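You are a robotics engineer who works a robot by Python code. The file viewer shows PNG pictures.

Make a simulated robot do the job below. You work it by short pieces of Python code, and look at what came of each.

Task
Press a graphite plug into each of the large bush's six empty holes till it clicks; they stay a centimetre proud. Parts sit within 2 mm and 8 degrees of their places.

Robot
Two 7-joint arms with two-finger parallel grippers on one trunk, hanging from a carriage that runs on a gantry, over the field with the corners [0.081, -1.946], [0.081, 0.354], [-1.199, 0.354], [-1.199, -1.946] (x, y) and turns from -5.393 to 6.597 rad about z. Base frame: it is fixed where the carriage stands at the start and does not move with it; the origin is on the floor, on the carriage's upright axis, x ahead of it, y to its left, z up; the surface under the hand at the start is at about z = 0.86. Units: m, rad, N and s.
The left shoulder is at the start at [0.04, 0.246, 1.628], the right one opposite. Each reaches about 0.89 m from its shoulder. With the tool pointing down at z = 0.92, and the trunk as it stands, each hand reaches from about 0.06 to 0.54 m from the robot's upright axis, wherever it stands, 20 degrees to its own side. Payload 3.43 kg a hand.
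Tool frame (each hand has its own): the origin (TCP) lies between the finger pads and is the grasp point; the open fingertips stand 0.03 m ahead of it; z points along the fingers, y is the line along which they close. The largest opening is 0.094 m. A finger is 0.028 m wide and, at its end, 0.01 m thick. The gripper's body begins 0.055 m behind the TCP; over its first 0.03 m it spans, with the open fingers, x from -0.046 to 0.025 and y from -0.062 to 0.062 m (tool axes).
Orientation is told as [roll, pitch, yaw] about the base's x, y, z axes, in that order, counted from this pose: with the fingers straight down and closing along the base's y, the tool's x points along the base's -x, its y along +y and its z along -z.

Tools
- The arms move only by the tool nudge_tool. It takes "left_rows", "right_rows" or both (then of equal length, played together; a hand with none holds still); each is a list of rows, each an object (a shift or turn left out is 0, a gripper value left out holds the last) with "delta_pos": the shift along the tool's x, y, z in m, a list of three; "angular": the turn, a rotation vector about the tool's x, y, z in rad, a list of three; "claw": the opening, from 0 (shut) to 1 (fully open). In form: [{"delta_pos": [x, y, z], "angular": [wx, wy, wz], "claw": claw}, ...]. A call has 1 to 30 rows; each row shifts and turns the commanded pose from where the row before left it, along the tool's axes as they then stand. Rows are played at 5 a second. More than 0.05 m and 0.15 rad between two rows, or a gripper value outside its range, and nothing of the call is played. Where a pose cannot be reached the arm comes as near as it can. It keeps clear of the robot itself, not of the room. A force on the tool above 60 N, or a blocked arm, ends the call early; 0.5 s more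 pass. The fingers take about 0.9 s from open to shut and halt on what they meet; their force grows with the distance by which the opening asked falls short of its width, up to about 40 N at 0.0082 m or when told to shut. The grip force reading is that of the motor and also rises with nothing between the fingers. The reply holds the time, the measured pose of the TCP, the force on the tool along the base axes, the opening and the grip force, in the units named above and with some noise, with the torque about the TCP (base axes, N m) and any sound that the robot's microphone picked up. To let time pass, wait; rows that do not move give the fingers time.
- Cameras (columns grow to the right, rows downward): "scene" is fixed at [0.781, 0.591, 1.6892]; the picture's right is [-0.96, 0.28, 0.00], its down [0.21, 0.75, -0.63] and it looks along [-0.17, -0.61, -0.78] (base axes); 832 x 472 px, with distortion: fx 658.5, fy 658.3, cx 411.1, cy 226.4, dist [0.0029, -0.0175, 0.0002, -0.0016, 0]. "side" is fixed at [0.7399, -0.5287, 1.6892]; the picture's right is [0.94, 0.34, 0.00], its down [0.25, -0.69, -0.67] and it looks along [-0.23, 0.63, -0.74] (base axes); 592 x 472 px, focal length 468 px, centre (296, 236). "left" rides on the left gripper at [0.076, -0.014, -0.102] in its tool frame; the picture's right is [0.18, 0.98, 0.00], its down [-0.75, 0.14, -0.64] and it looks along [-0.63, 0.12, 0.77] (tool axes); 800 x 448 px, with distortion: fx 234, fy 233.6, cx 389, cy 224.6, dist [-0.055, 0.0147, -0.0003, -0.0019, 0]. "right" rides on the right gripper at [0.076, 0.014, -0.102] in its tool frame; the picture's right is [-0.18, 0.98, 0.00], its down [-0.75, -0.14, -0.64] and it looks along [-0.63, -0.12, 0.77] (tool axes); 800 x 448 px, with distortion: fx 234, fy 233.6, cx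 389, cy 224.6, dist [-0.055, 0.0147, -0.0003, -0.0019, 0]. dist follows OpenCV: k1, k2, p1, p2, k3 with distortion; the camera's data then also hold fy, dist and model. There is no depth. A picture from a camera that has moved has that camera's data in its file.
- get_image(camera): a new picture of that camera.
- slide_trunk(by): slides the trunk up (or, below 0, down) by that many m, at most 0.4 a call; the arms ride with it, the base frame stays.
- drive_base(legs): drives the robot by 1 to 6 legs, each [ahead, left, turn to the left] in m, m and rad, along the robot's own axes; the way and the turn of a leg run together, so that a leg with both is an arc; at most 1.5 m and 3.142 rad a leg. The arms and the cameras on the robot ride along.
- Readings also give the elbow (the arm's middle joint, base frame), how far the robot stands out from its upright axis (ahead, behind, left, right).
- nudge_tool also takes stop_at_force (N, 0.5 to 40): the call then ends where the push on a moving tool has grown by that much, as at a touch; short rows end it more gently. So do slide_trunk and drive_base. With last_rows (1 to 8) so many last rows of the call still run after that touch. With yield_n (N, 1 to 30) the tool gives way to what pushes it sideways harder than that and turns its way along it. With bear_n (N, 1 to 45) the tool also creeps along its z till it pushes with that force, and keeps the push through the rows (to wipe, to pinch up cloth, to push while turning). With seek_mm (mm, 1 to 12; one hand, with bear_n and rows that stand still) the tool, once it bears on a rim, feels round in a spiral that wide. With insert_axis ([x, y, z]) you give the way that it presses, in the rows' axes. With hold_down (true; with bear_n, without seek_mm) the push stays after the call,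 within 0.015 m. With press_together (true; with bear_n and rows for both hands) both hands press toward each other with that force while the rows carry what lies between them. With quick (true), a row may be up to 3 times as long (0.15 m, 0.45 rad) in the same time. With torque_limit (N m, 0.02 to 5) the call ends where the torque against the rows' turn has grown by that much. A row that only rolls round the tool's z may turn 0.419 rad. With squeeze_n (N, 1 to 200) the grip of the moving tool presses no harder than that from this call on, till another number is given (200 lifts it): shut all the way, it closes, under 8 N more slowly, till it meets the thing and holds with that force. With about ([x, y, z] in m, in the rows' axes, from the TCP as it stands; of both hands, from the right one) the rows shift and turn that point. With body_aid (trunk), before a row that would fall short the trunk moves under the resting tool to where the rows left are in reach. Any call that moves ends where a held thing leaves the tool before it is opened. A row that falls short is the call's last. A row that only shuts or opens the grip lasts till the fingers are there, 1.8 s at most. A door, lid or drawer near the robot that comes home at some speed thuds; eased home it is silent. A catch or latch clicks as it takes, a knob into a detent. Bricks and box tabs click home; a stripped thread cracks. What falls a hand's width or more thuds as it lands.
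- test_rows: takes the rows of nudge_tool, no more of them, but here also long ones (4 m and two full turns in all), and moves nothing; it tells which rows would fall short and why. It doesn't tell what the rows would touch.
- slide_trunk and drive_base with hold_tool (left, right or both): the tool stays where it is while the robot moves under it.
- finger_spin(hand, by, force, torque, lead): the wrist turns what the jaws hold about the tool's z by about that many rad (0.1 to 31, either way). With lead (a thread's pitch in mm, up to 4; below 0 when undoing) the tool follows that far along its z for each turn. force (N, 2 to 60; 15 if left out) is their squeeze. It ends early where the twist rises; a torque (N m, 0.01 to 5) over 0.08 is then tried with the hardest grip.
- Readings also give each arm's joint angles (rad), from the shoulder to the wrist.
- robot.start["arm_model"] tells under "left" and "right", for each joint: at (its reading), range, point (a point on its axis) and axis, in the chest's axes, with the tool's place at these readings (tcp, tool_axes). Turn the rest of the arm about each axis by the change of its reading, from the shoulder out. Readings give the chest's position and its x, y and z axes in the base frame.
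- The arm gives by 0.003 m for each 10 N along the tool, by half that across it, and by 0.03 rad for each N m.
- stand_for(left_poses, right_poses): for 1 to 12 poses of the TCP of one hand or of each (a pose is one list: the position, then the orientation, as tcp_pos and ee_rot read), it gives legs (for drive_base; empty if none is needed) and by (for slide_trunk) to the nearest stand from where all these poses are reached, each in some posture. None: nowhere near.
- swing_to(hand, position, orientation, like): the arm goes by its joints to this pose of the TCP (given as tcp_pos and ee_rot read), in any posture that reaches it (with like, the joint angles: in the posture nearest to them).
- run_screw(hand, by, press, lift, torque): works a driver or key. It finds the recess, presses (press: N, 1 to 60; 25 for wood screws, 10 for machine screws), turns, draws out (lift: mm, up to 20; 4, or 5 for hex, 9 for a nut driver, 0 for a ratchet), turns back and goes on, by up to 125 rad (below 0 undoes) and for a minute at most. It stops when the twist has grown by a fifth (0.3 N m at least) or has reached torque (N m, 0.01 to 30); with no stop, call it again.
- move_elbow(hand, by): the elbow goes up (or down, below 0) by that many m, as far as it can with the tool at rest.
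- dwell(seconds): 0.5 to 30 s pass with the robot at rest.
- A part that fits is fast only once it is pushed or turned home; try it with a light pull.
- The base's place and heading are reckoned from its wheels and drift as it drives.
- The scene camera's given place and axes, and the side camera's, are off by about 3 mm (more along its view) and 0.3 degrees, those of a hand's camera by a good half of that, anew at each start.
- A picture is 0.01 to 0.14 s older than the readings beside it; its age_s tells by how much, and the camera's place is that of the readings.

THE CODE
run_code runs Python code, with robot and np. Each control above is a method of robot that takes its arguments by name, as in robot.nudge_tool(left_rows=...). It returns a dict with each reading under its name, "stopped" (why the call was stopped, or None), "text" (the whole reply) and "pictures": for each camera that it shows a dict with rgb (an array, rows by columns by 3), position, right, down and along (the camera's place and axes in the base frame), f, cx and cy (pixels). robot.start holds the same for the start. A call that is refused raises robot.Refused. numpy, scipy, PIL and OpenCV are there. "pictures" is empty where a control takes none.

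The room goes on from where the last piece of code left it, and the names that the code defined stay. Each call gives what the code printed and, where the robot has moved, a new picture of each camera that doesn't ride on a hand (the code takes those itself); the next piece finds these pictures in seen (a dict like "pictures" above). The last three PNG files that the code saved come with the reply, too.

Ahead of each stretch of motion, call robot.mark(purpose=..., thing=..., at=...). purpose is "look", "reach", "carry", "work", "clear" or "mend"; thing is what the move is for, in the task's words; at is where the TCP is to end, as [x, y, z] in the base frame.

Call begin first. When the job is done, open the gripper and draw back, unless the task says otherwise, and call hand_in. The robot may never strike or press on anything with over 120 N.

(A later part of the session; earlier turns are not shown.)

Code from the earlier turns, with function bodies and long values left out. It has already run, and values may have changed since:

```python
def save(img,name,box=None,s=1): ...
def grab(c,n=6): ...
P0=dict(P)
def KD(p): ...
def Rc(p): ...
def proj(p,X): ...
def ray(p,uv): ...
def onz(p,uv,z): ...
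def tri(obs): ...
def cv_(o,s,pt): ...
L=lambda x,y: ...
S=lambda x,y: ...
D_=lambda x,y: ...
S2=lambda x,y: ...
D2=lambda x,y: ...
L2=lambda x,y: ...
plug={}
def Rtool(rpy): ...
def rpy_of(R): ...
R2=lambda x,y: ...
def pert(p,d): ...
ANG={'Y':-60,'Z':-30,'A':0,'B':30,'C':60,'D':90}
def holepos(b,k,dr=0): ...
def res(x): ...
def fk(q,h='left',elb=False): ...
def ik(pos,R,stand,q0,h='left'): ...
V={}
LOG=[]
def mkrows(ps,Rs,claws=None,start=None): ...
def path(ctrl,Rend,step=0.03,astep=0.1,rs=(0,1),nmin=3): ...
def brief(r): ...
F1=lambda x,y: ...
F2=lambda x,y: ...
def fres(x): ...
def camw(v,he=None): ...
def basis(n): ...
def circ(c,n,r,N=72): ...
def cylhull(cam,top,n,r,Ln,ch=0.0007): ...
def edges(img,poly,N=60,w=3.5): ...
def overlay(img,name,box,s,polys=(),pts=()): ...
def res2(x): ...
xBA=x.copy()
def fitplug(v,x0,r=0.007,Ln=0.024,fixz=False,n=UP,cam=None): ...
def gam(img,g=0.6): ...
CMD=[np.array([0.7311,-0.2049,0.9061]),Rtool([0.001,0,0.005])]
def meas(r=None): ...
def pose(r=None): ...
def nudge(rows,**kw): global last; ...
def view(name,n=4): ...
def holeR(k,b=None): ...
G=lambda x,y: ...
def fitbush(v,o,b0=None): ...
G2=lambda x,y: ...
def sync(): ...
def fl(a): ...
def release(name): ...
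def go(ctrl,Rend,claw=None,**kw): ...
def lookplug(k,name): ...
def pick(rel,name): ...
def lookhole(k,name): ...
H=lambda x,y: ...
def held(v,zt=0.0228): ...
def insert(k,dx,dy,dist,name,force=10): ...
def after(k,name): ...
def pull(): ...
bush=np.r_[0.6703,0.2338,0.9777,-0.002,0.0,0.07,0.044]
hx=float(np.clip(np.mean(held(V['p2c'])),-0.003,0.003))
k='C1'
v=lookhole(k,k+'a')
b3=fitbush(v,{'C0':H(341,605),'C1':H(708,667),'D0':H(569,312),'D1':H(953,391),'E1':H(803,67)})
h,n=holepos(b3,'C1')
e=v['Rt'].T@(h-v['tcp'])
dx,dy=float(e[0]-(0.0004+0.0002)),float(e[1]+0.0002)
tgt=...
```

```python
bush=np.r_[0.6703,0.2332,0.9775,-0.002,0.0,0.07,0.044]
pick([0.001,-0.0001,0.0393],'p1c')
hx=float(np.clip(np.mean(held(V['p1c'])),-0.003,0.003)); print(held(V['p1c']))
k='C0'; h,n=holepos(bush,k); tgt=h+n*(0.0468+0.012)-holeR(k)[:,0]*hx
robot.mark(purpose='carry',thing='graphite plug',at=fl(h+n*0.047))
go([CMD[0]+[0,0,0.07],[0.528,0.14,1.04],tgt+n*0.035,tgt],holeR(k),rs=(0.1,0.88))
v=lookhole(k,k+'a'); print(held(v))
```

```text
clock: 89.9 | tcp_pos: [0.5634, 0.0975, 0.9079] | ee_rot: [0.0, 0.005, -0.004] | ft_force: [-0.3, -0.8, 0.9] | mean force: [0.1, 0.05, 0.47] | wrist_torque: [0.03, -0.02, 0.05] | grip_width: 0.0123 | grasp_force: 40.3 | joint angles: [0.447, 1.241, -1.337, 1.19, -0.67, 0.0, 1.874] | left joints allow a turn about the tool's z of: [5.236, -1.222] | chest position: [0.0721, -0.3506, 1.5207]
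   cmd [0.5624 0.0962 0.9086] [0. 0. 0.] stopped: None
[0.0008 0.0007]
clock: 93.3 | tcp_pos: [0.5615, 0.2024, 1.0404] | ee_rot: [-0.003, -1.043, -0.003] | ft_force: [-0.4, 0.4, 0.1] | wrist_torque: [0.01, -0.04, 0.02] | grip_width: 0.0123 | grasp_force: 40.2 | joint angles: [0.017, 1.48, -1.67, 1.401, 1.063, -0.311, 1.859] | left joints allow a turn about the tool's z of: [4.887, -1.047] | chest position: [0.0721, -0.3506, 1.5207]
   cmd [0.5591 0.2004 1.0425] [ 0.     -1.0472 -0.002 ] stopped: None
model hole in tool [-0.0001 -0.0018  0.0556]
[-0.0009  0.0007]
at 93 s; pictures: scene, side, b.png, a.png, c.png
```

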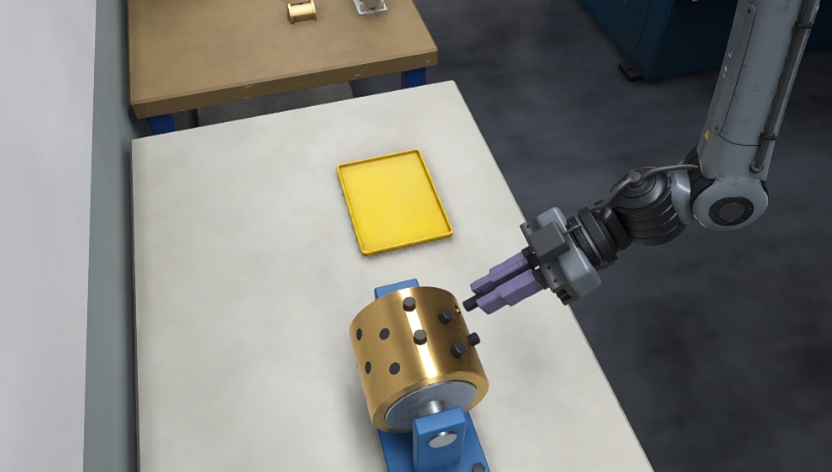

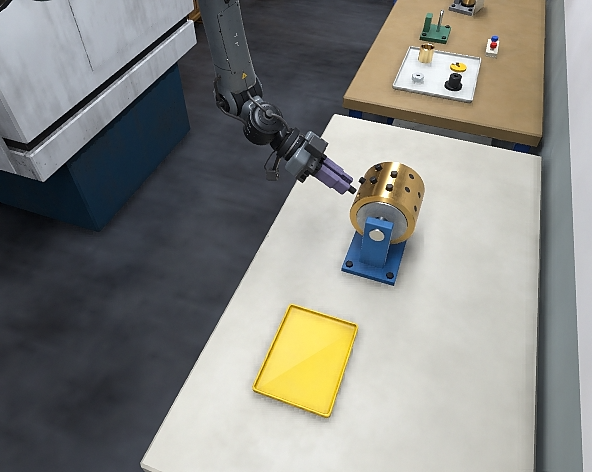

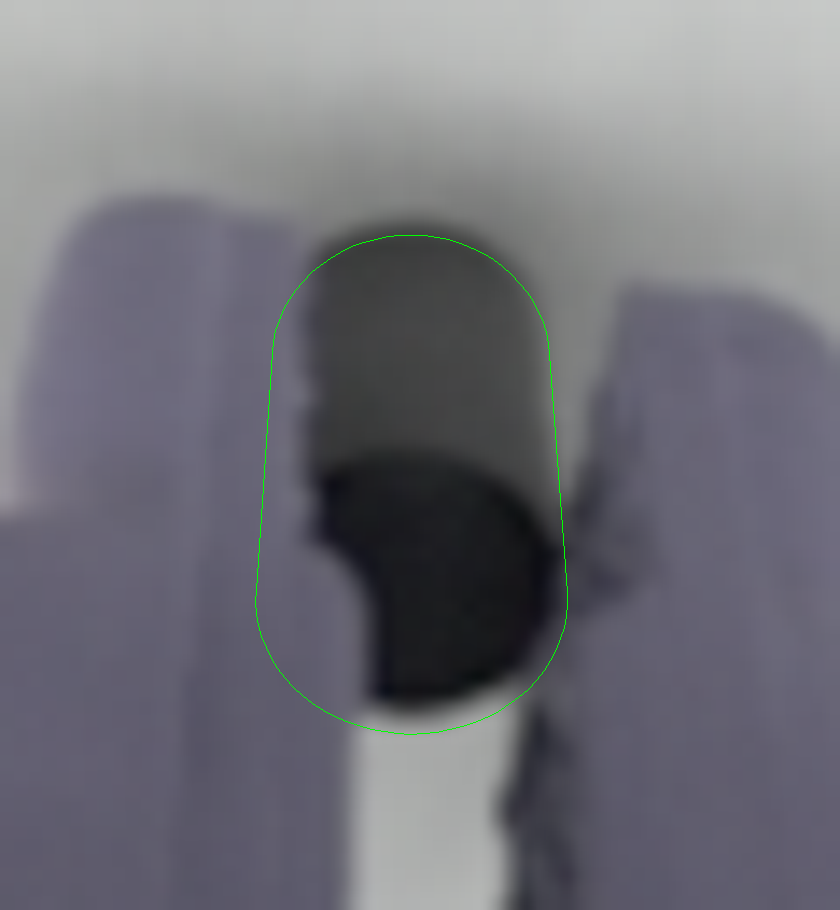

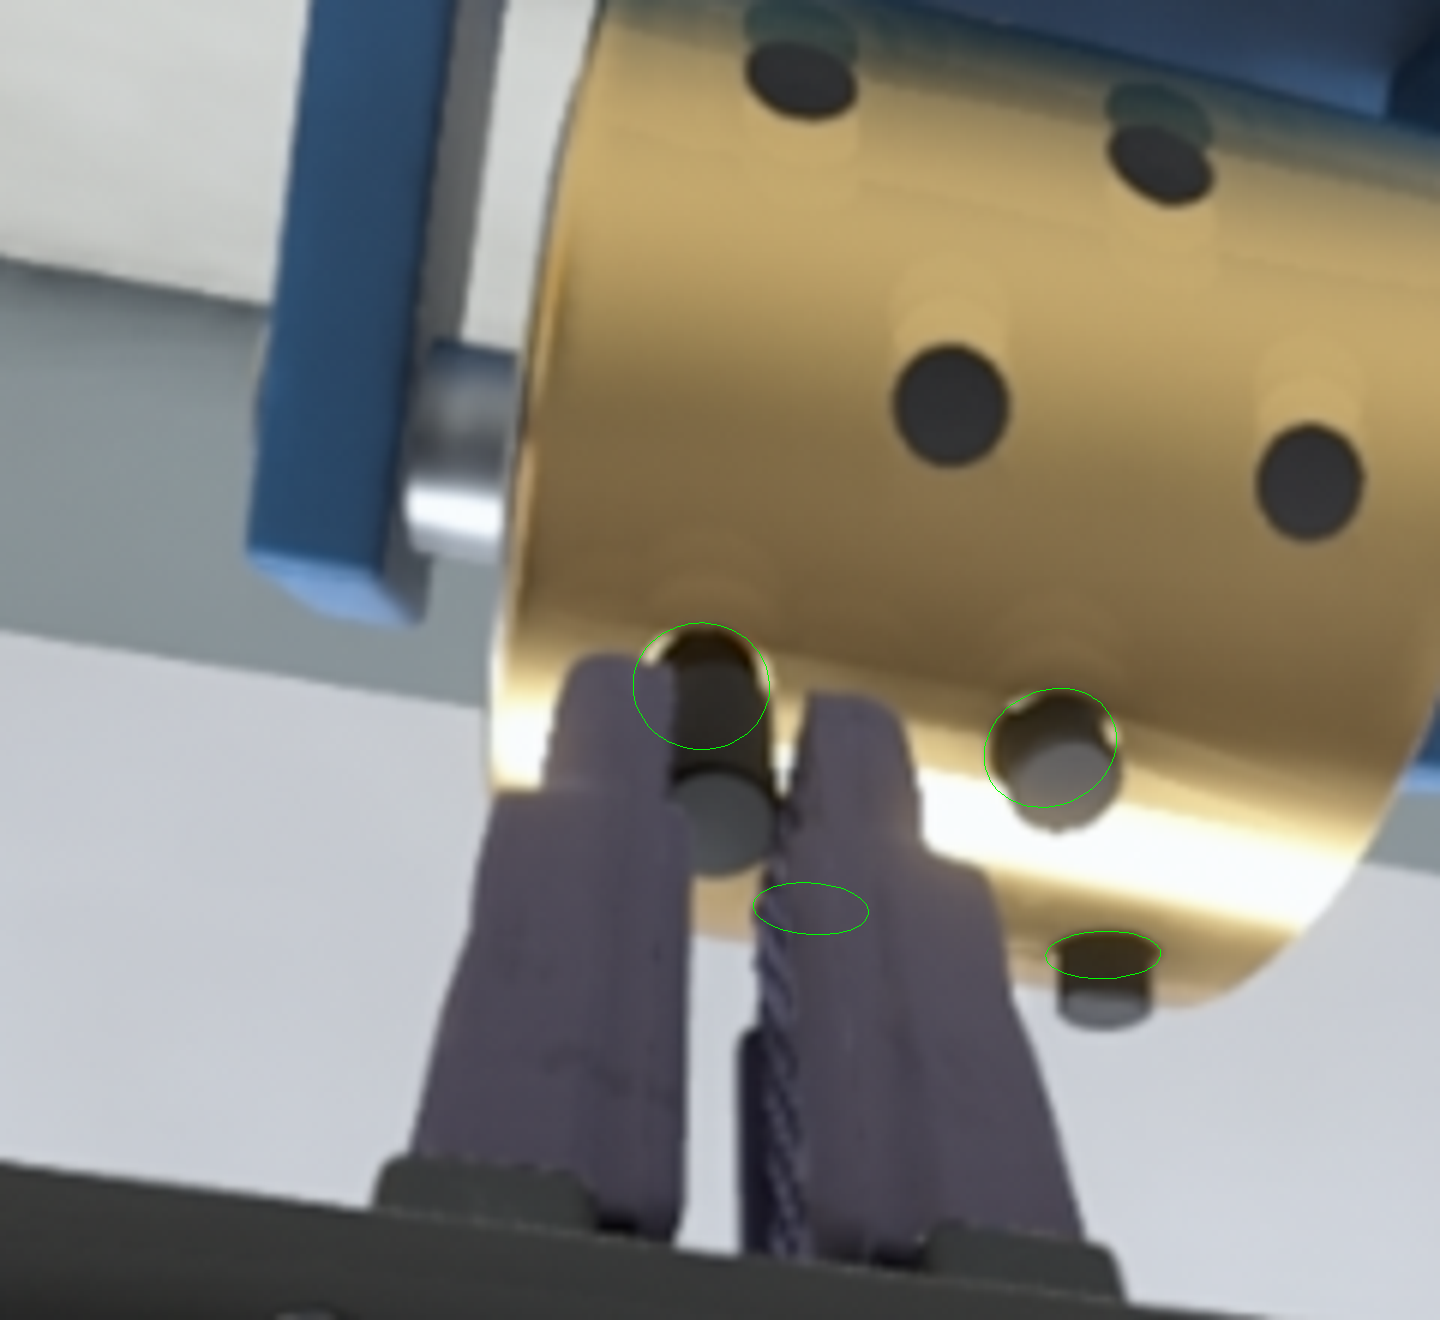

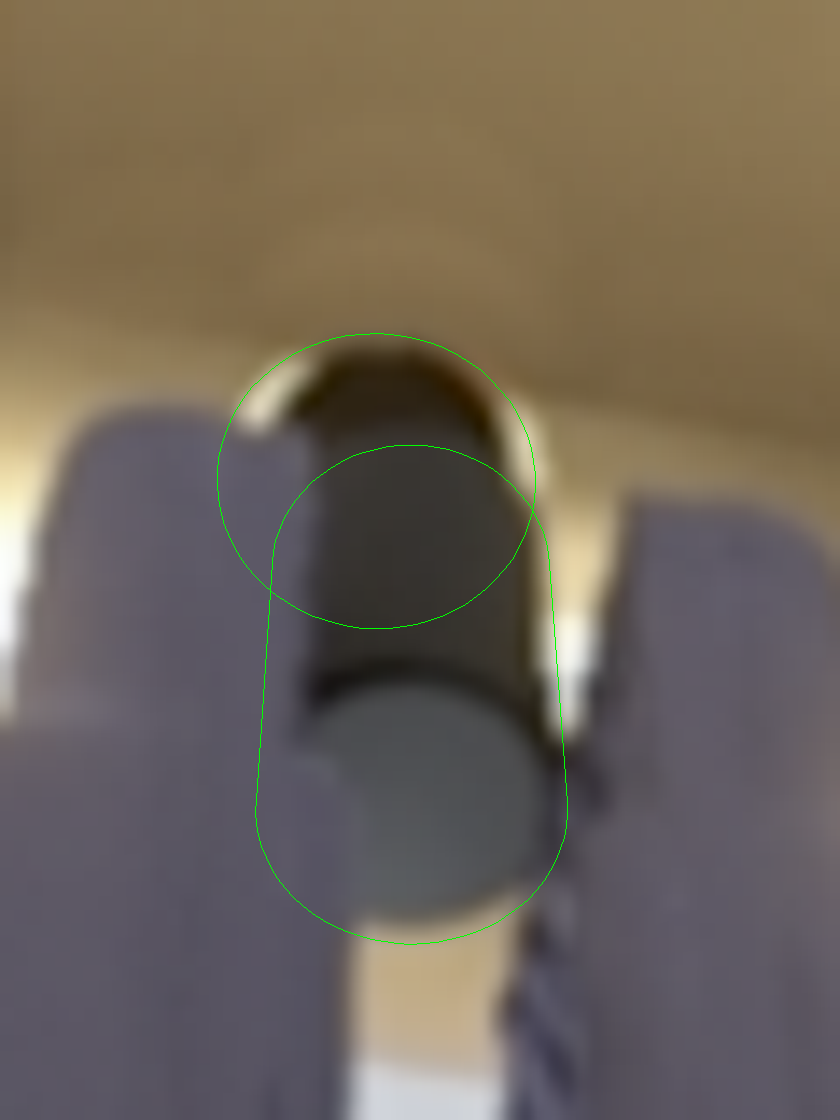

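```python
w=V['C1b']; b4=fitbush(w,{'C0':H(299,713),'D0':H(557,383),'D1':H(997,471),'E1':H(824,98)}); print('seated hole in tool',w['Rt'].T@(holepos(b4,'C1')[0]-w['tcp']))
v['tcp']=(v['meas']+v['cmd'])/2
b3=fitbush(v,{'C0':H(705,682),'D0':H(951,405),'D1':H(1309,482),'E0':H(801,81),'E1':H(1161,166)})
h,n=holepos(b3,'C0'); e=v['Rt'].T@(h-v['tcp']); print(h,e,v['Rt'].T@n)
dx,dy=float(e[0]-0.0007),float(e[1]+0.0002); print(dx,dy)
assert abs(dx)<0.0028 and abs(dy)<0.002
r=insert('C0',dx,dy,float(e[2]),'C0b')
```

```text
[ 0.6701  0.2334  0.9781 -0.0045 -0.0024] [ 0.17  0.37 -0.   -0.12 -0.07 -0.27 -0.09  0.03] [0.0004 0.0003 0.0003 0.0054 0.0047]
seated hole in tool [ 0.0002 -0.0001  0.0325]
[ 0.6709  0.2329  0.9779 -0.0027 -0.0028] [ 0.31  0.53  0.12 -0.09 -0.09 -0.24 -0.02  0.05 -0.3  -0.24] [0.0005 0.0003 0.0004 0.0049 0.0048]
[0.6103 0.2001 1.013 ] [-0.0006 -0.001   0.0576] [ 0.0014 -0.0033 -1.    ]
-0.0013339713316703387 -0.0008044483310466732
clock: 96.4 | tcp_pos: [0.5817, 0.2014, 1.0272] | ee_rot: [0.0, -1.048, -0.001] | ft_force: [-1.8, 1.7, 1.0] | wrist_torque: [0.06, 0.01, 0.11] | grip_width: 0.0123 | grasp_force: 40.3 | joint angles: [0.044, 1.443, -1.637, 1.337, 1.0, -0.297, 1.88] | left joints allow a turn about the tool's z of: [4.887, -1.047] | chest position: [0.0719, -0.3505, 1.5207] | heard: snap | stopped in row 11 (left hand): the force on the tool changed by as much as was asked; the commanded pose now lies on the row's line, as far along as the tool got
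   cmd [0.5843 0.1996 1.0295] [ 0.     -1.0472 -0.002 ] stopped: stopped in row 11 (left hand): the force on the tool changed by as much as was asked; the commanded pose now lies on the row's line, as far along as the tool got
height of TCP over hole 0.0315 force in tool [ 0.0357  1.6964 -2.0618]
held [-0.0022  0.0006]
at 96 s; pictures: scene, side, a.png
```

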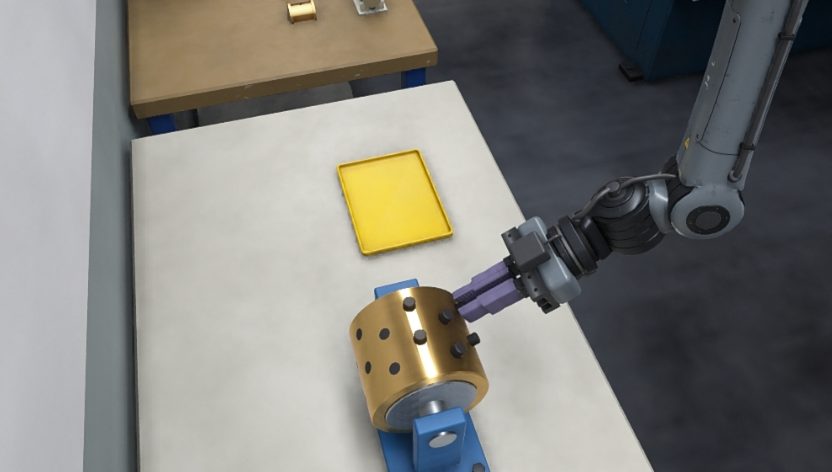

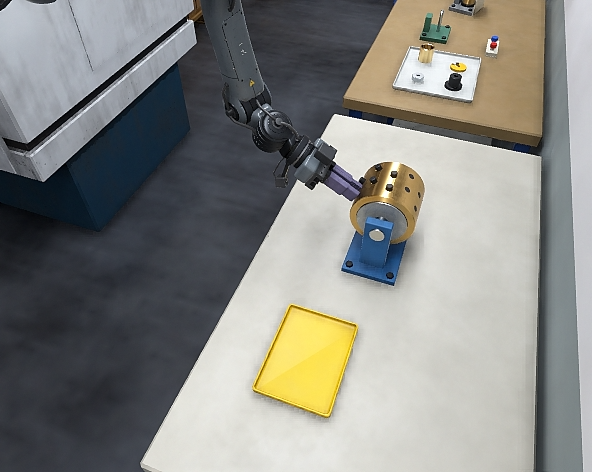

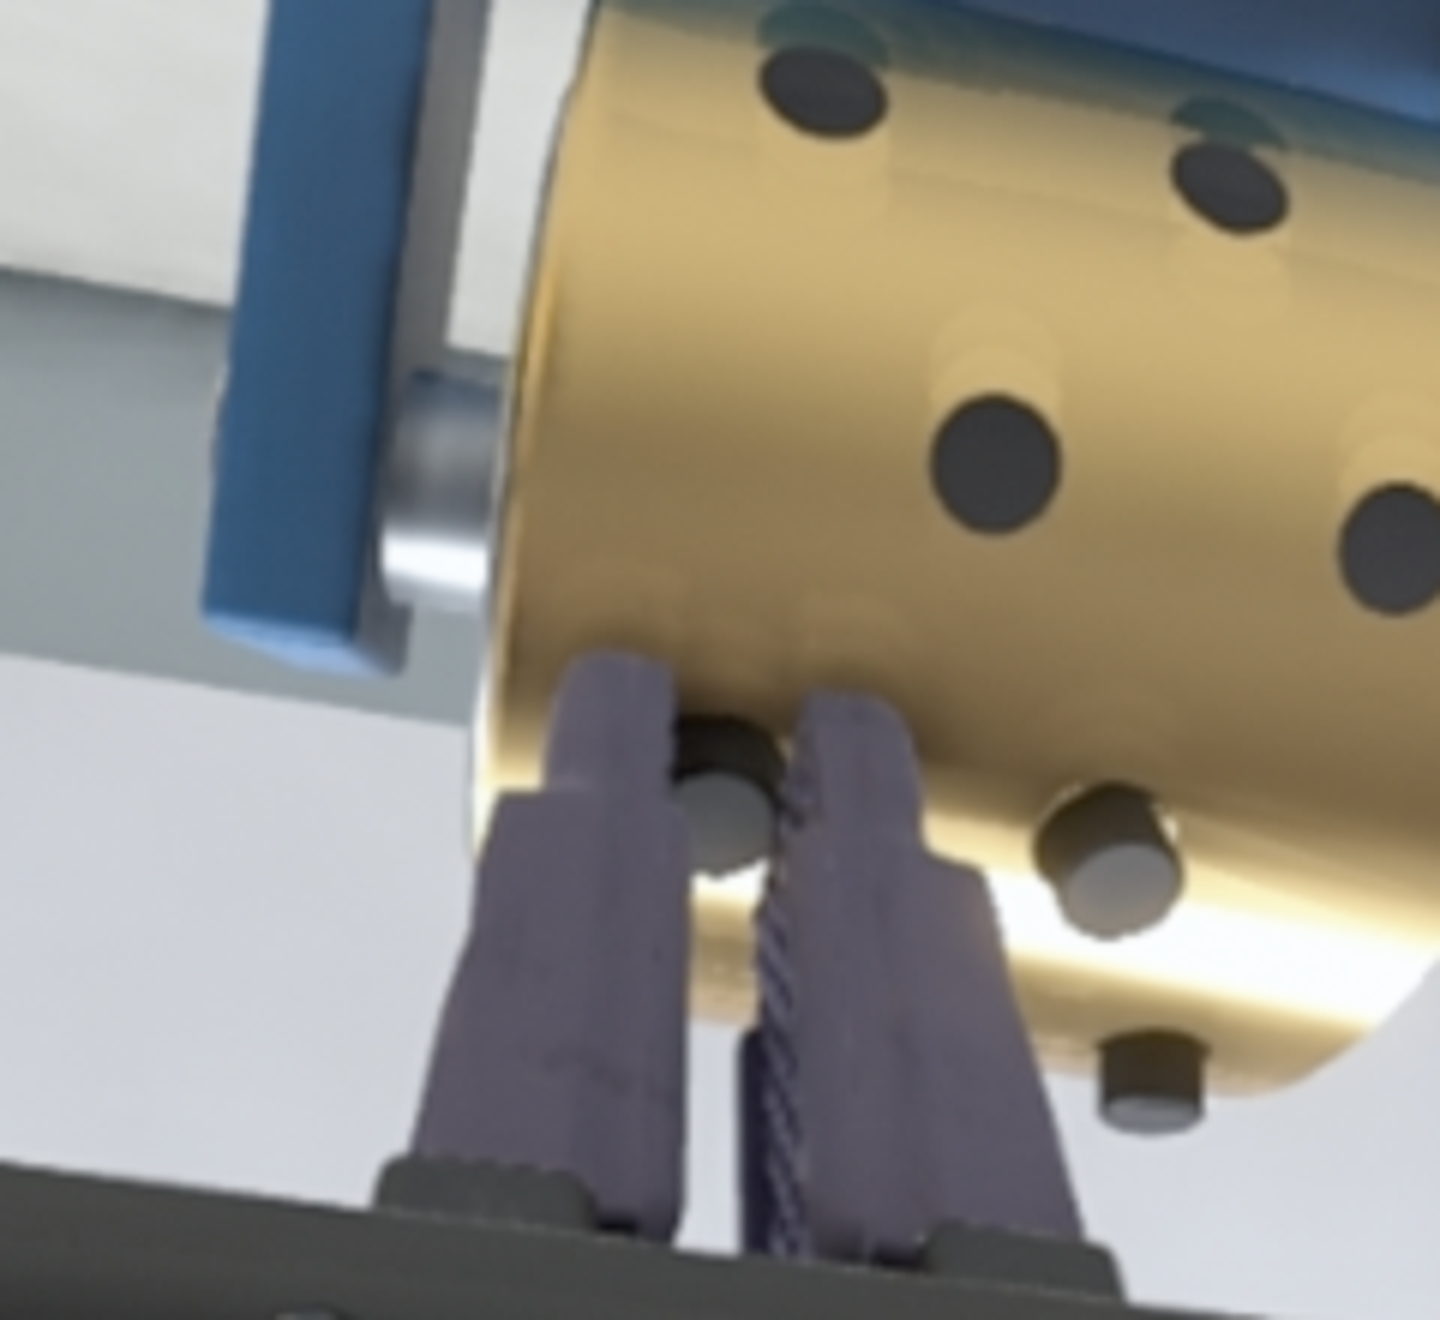

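```python
if pull():
    robot.mark(purpose='clear',thing='graphite plug',at=fl(CMD[0]-0.10*CMD[1][:,2]))
    nudge([{'claw':0.32},{'delta_pos':[0,0,-0.009]},{'delta_pos':[0,0,-0.02]},{'delta_pos':[0,0,-0.028],'claw':1.0},{'delta_pos':[0,0,-0.028]},{'delta_pos':[0,0,-0.015]}])
    v=view('end',6)
    for cn,i,box,s_ in [('scene',0,(385,280,495,375),12),('side',1,(345,155,415,210),16)]:
        p=grab(cn,5); c=pert(P0[cn],xBA[21+6*i:27+6*i])
        overlay(p['rgb'],cn+'.png',box,s_,[cylhull(c,holepos(xBA[:7],k,0.010)[0],holepos(xBA[:7],k)[1],0.007,0.010)[0] for k in ['A0','A1','B0','B1','C0','C1']])
    overlay(gam(v['rgb'],0.8),'a.png',(320,40,500,200),7)
print([(l['clock'],[t for t in l['text'].split('\n') if 'heard' in t]) for l in LOG if 'heard' in l['text']])
```

```text
clock: 97.0 | tcp_pos: [0.5818, 0.2013, 1.0273] | ee_rot: [0.003, -1.047, -0.003] | ft_force: [-0.3, 3.5, -3.7] | mean force: [-0.58, 2.93, -3.6] | wrist_torque: [0.07, 0.11, 0.15] | grip_width: 0.0123 | grasp_force: 40.0 | joint angles: [0.045, 1.445, -1.635, 1.342, 0.995, -0.3, 1.878] | left joints allow a turn about the tool's z of: [4.887, -1.047] | chest position: [0.0719, -0.3504, 1.5207]
   cmd [0.5823 0.1996 1.0307] [ 0.     -1.0472 -0.002 ] stopped: None
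pull 1.3 N, moved -0.0
clock: 97.7 | tcp_pos: [0.5818, 0.2013, 1.0273] | ee_rot: [0.003, -1.047, -0.001] | ft_force: [1.8, 2.8, -4.1] | mean force: [0.86, 3.01, -4.19] | wrist_torque: [0.09, 0.06, 0.16] | grip_width: 0.0123 | grasp_force: 40.3 | joint angles: [0.045, 1.445, -1.635, 1.342, 0.997, -0.3, 1.878] | left joints allow a turn about the tool's z of: [4.887, -1.047] | chest position: [0.072, -0.3505, 1.5207]
   cmd [0.5819 0.1996 1.0309] [ 0.     -1.0472 -0.002 ] stopped: None
pull 2.8 N, moved -0.0
clock: 100.6 | tcp_pos: [0.4942, 0.1998, 1.0816] | ee_rot: [0.007, -1.045, -0.005] | ft_force: [0.4, -0.6, 0.2] | wrist_torque: [-0.02, -0.05, -0.04] | grip_width: 0.094 | grasp_force: 0.0 | joint angles: [-0.108, 1.571, -1.74, 1.6, 1.295, -0.356, 1.749] | left joints allow a turn about the tool's z of: [4.712, -1.222] | chest position: [0.0721, -0.3506, 1.5207]
   cmd [0.4953 0.1997 1.0809] [ 0.     -1.0472 -0.002 ] stopped: None
[(19.6, ['heard: snap']), (35.3, ['heard: snap']), (49.2, ['heard: snap']), (63.7, ['heard: snap']), (64.4, ['heard: pop']), (68.3, ['heard: snap']), (83.1, ['heard: snap']), (96.4, ['heard: snap'])]
at 101 s; pictures: scene, side, scene.png, side.png, a.png
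```

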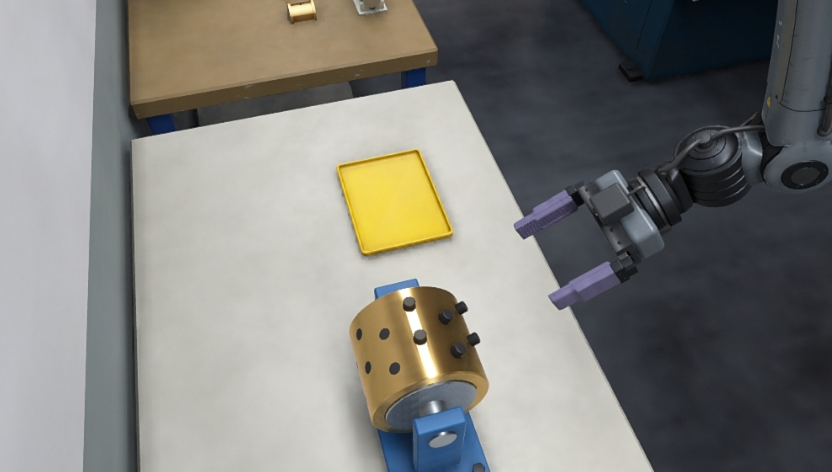

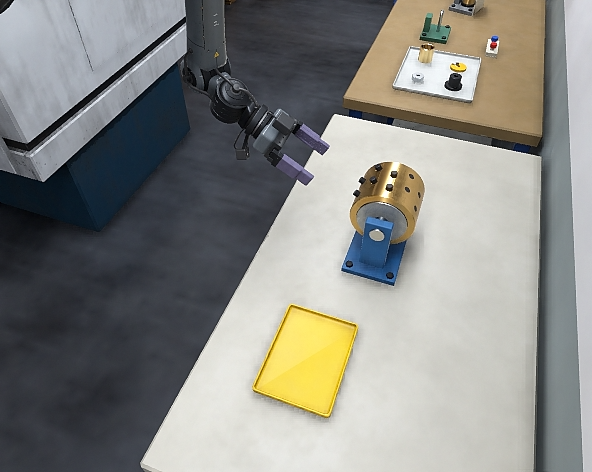

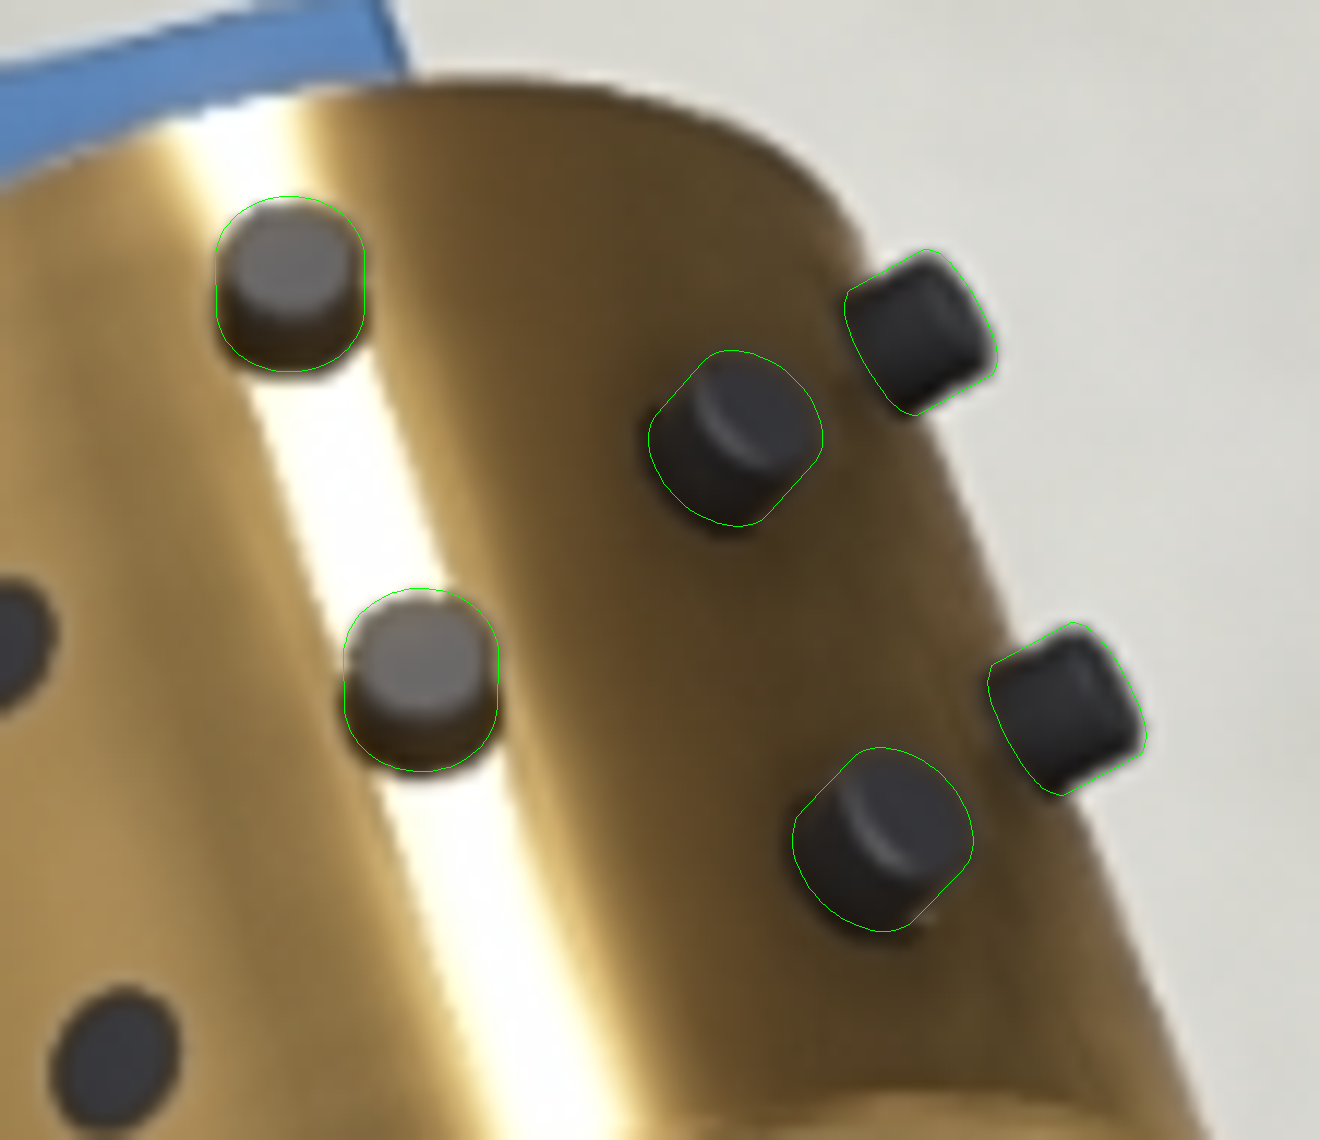

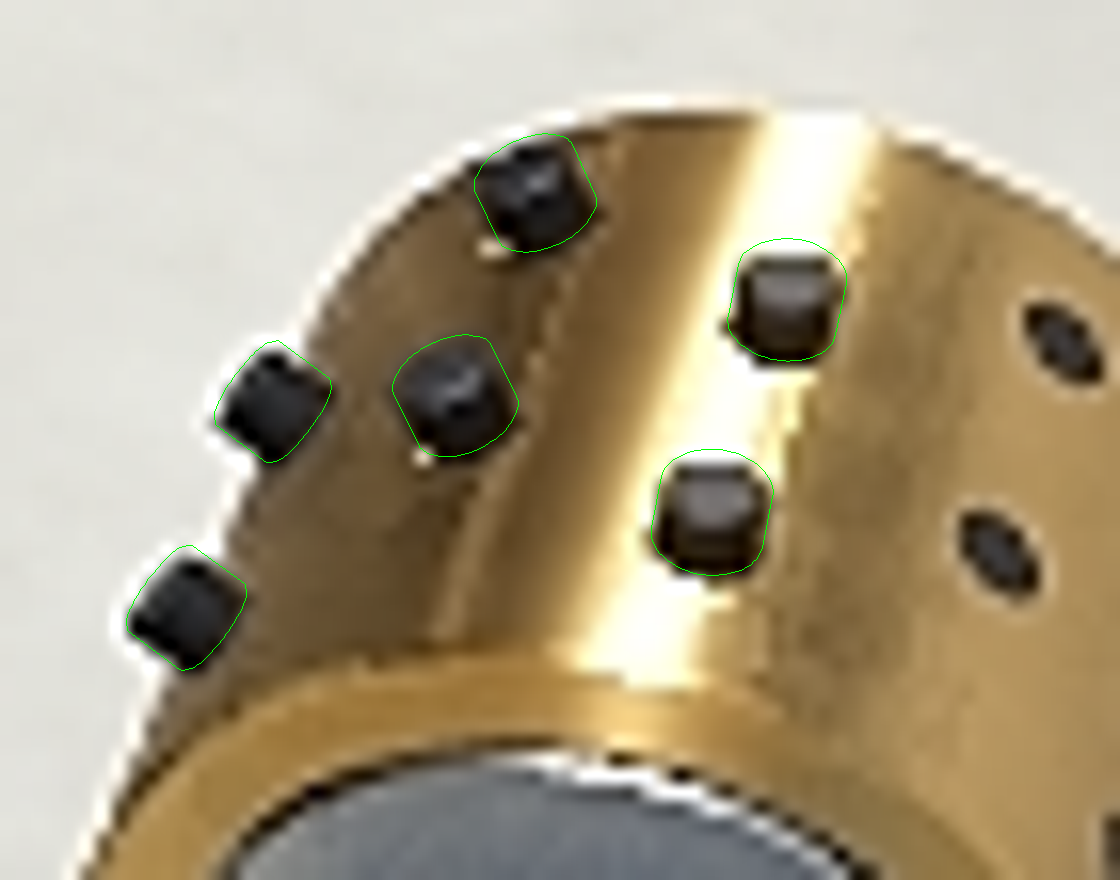

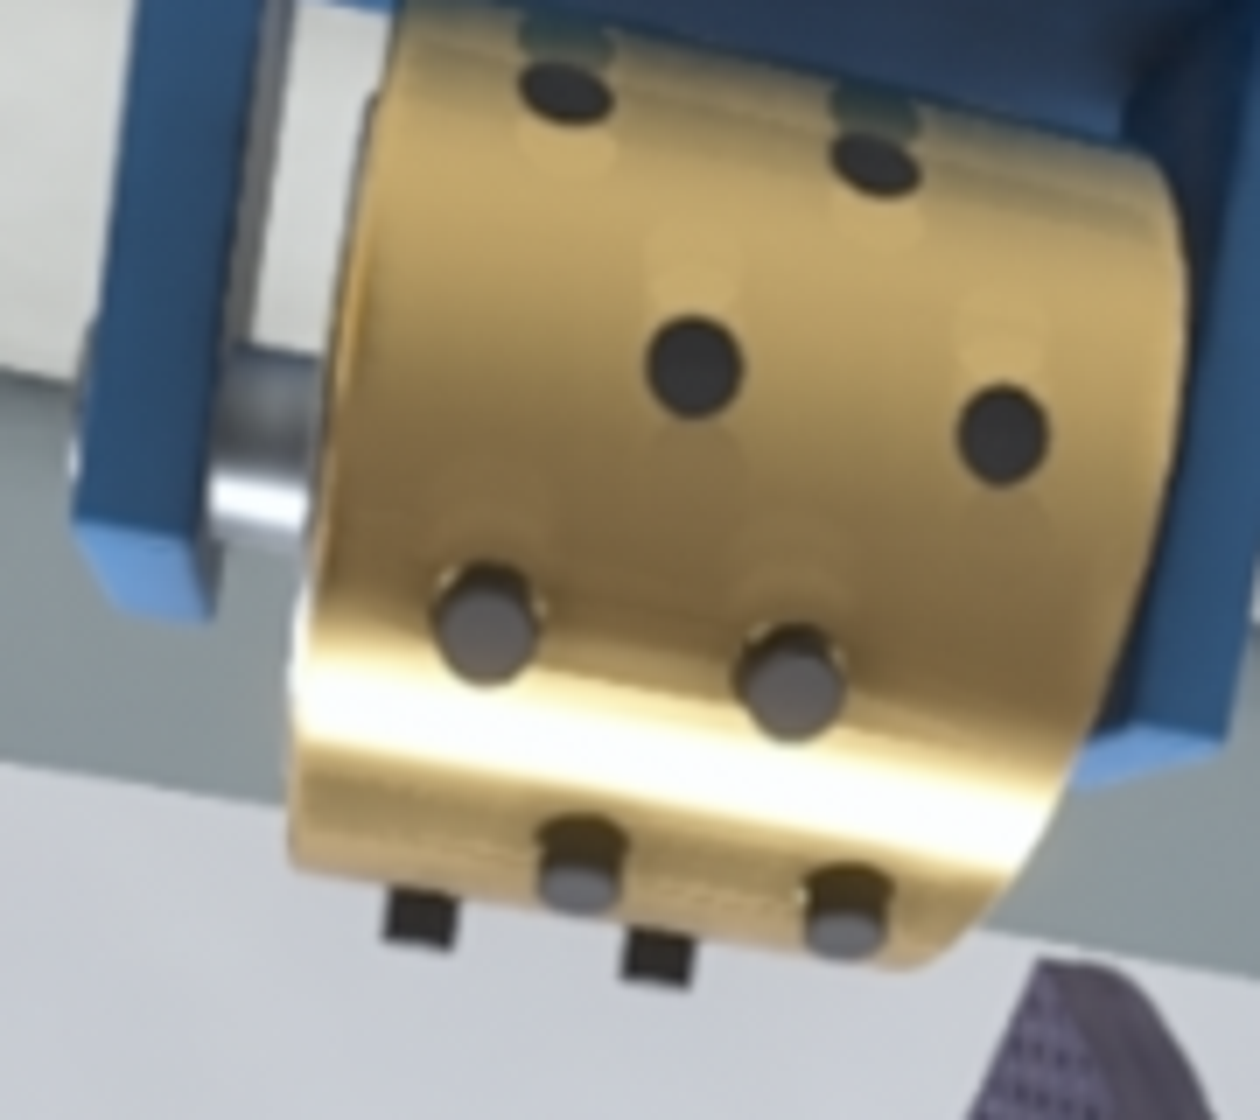

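Request:
hand_in()

```text
Handed in.
```

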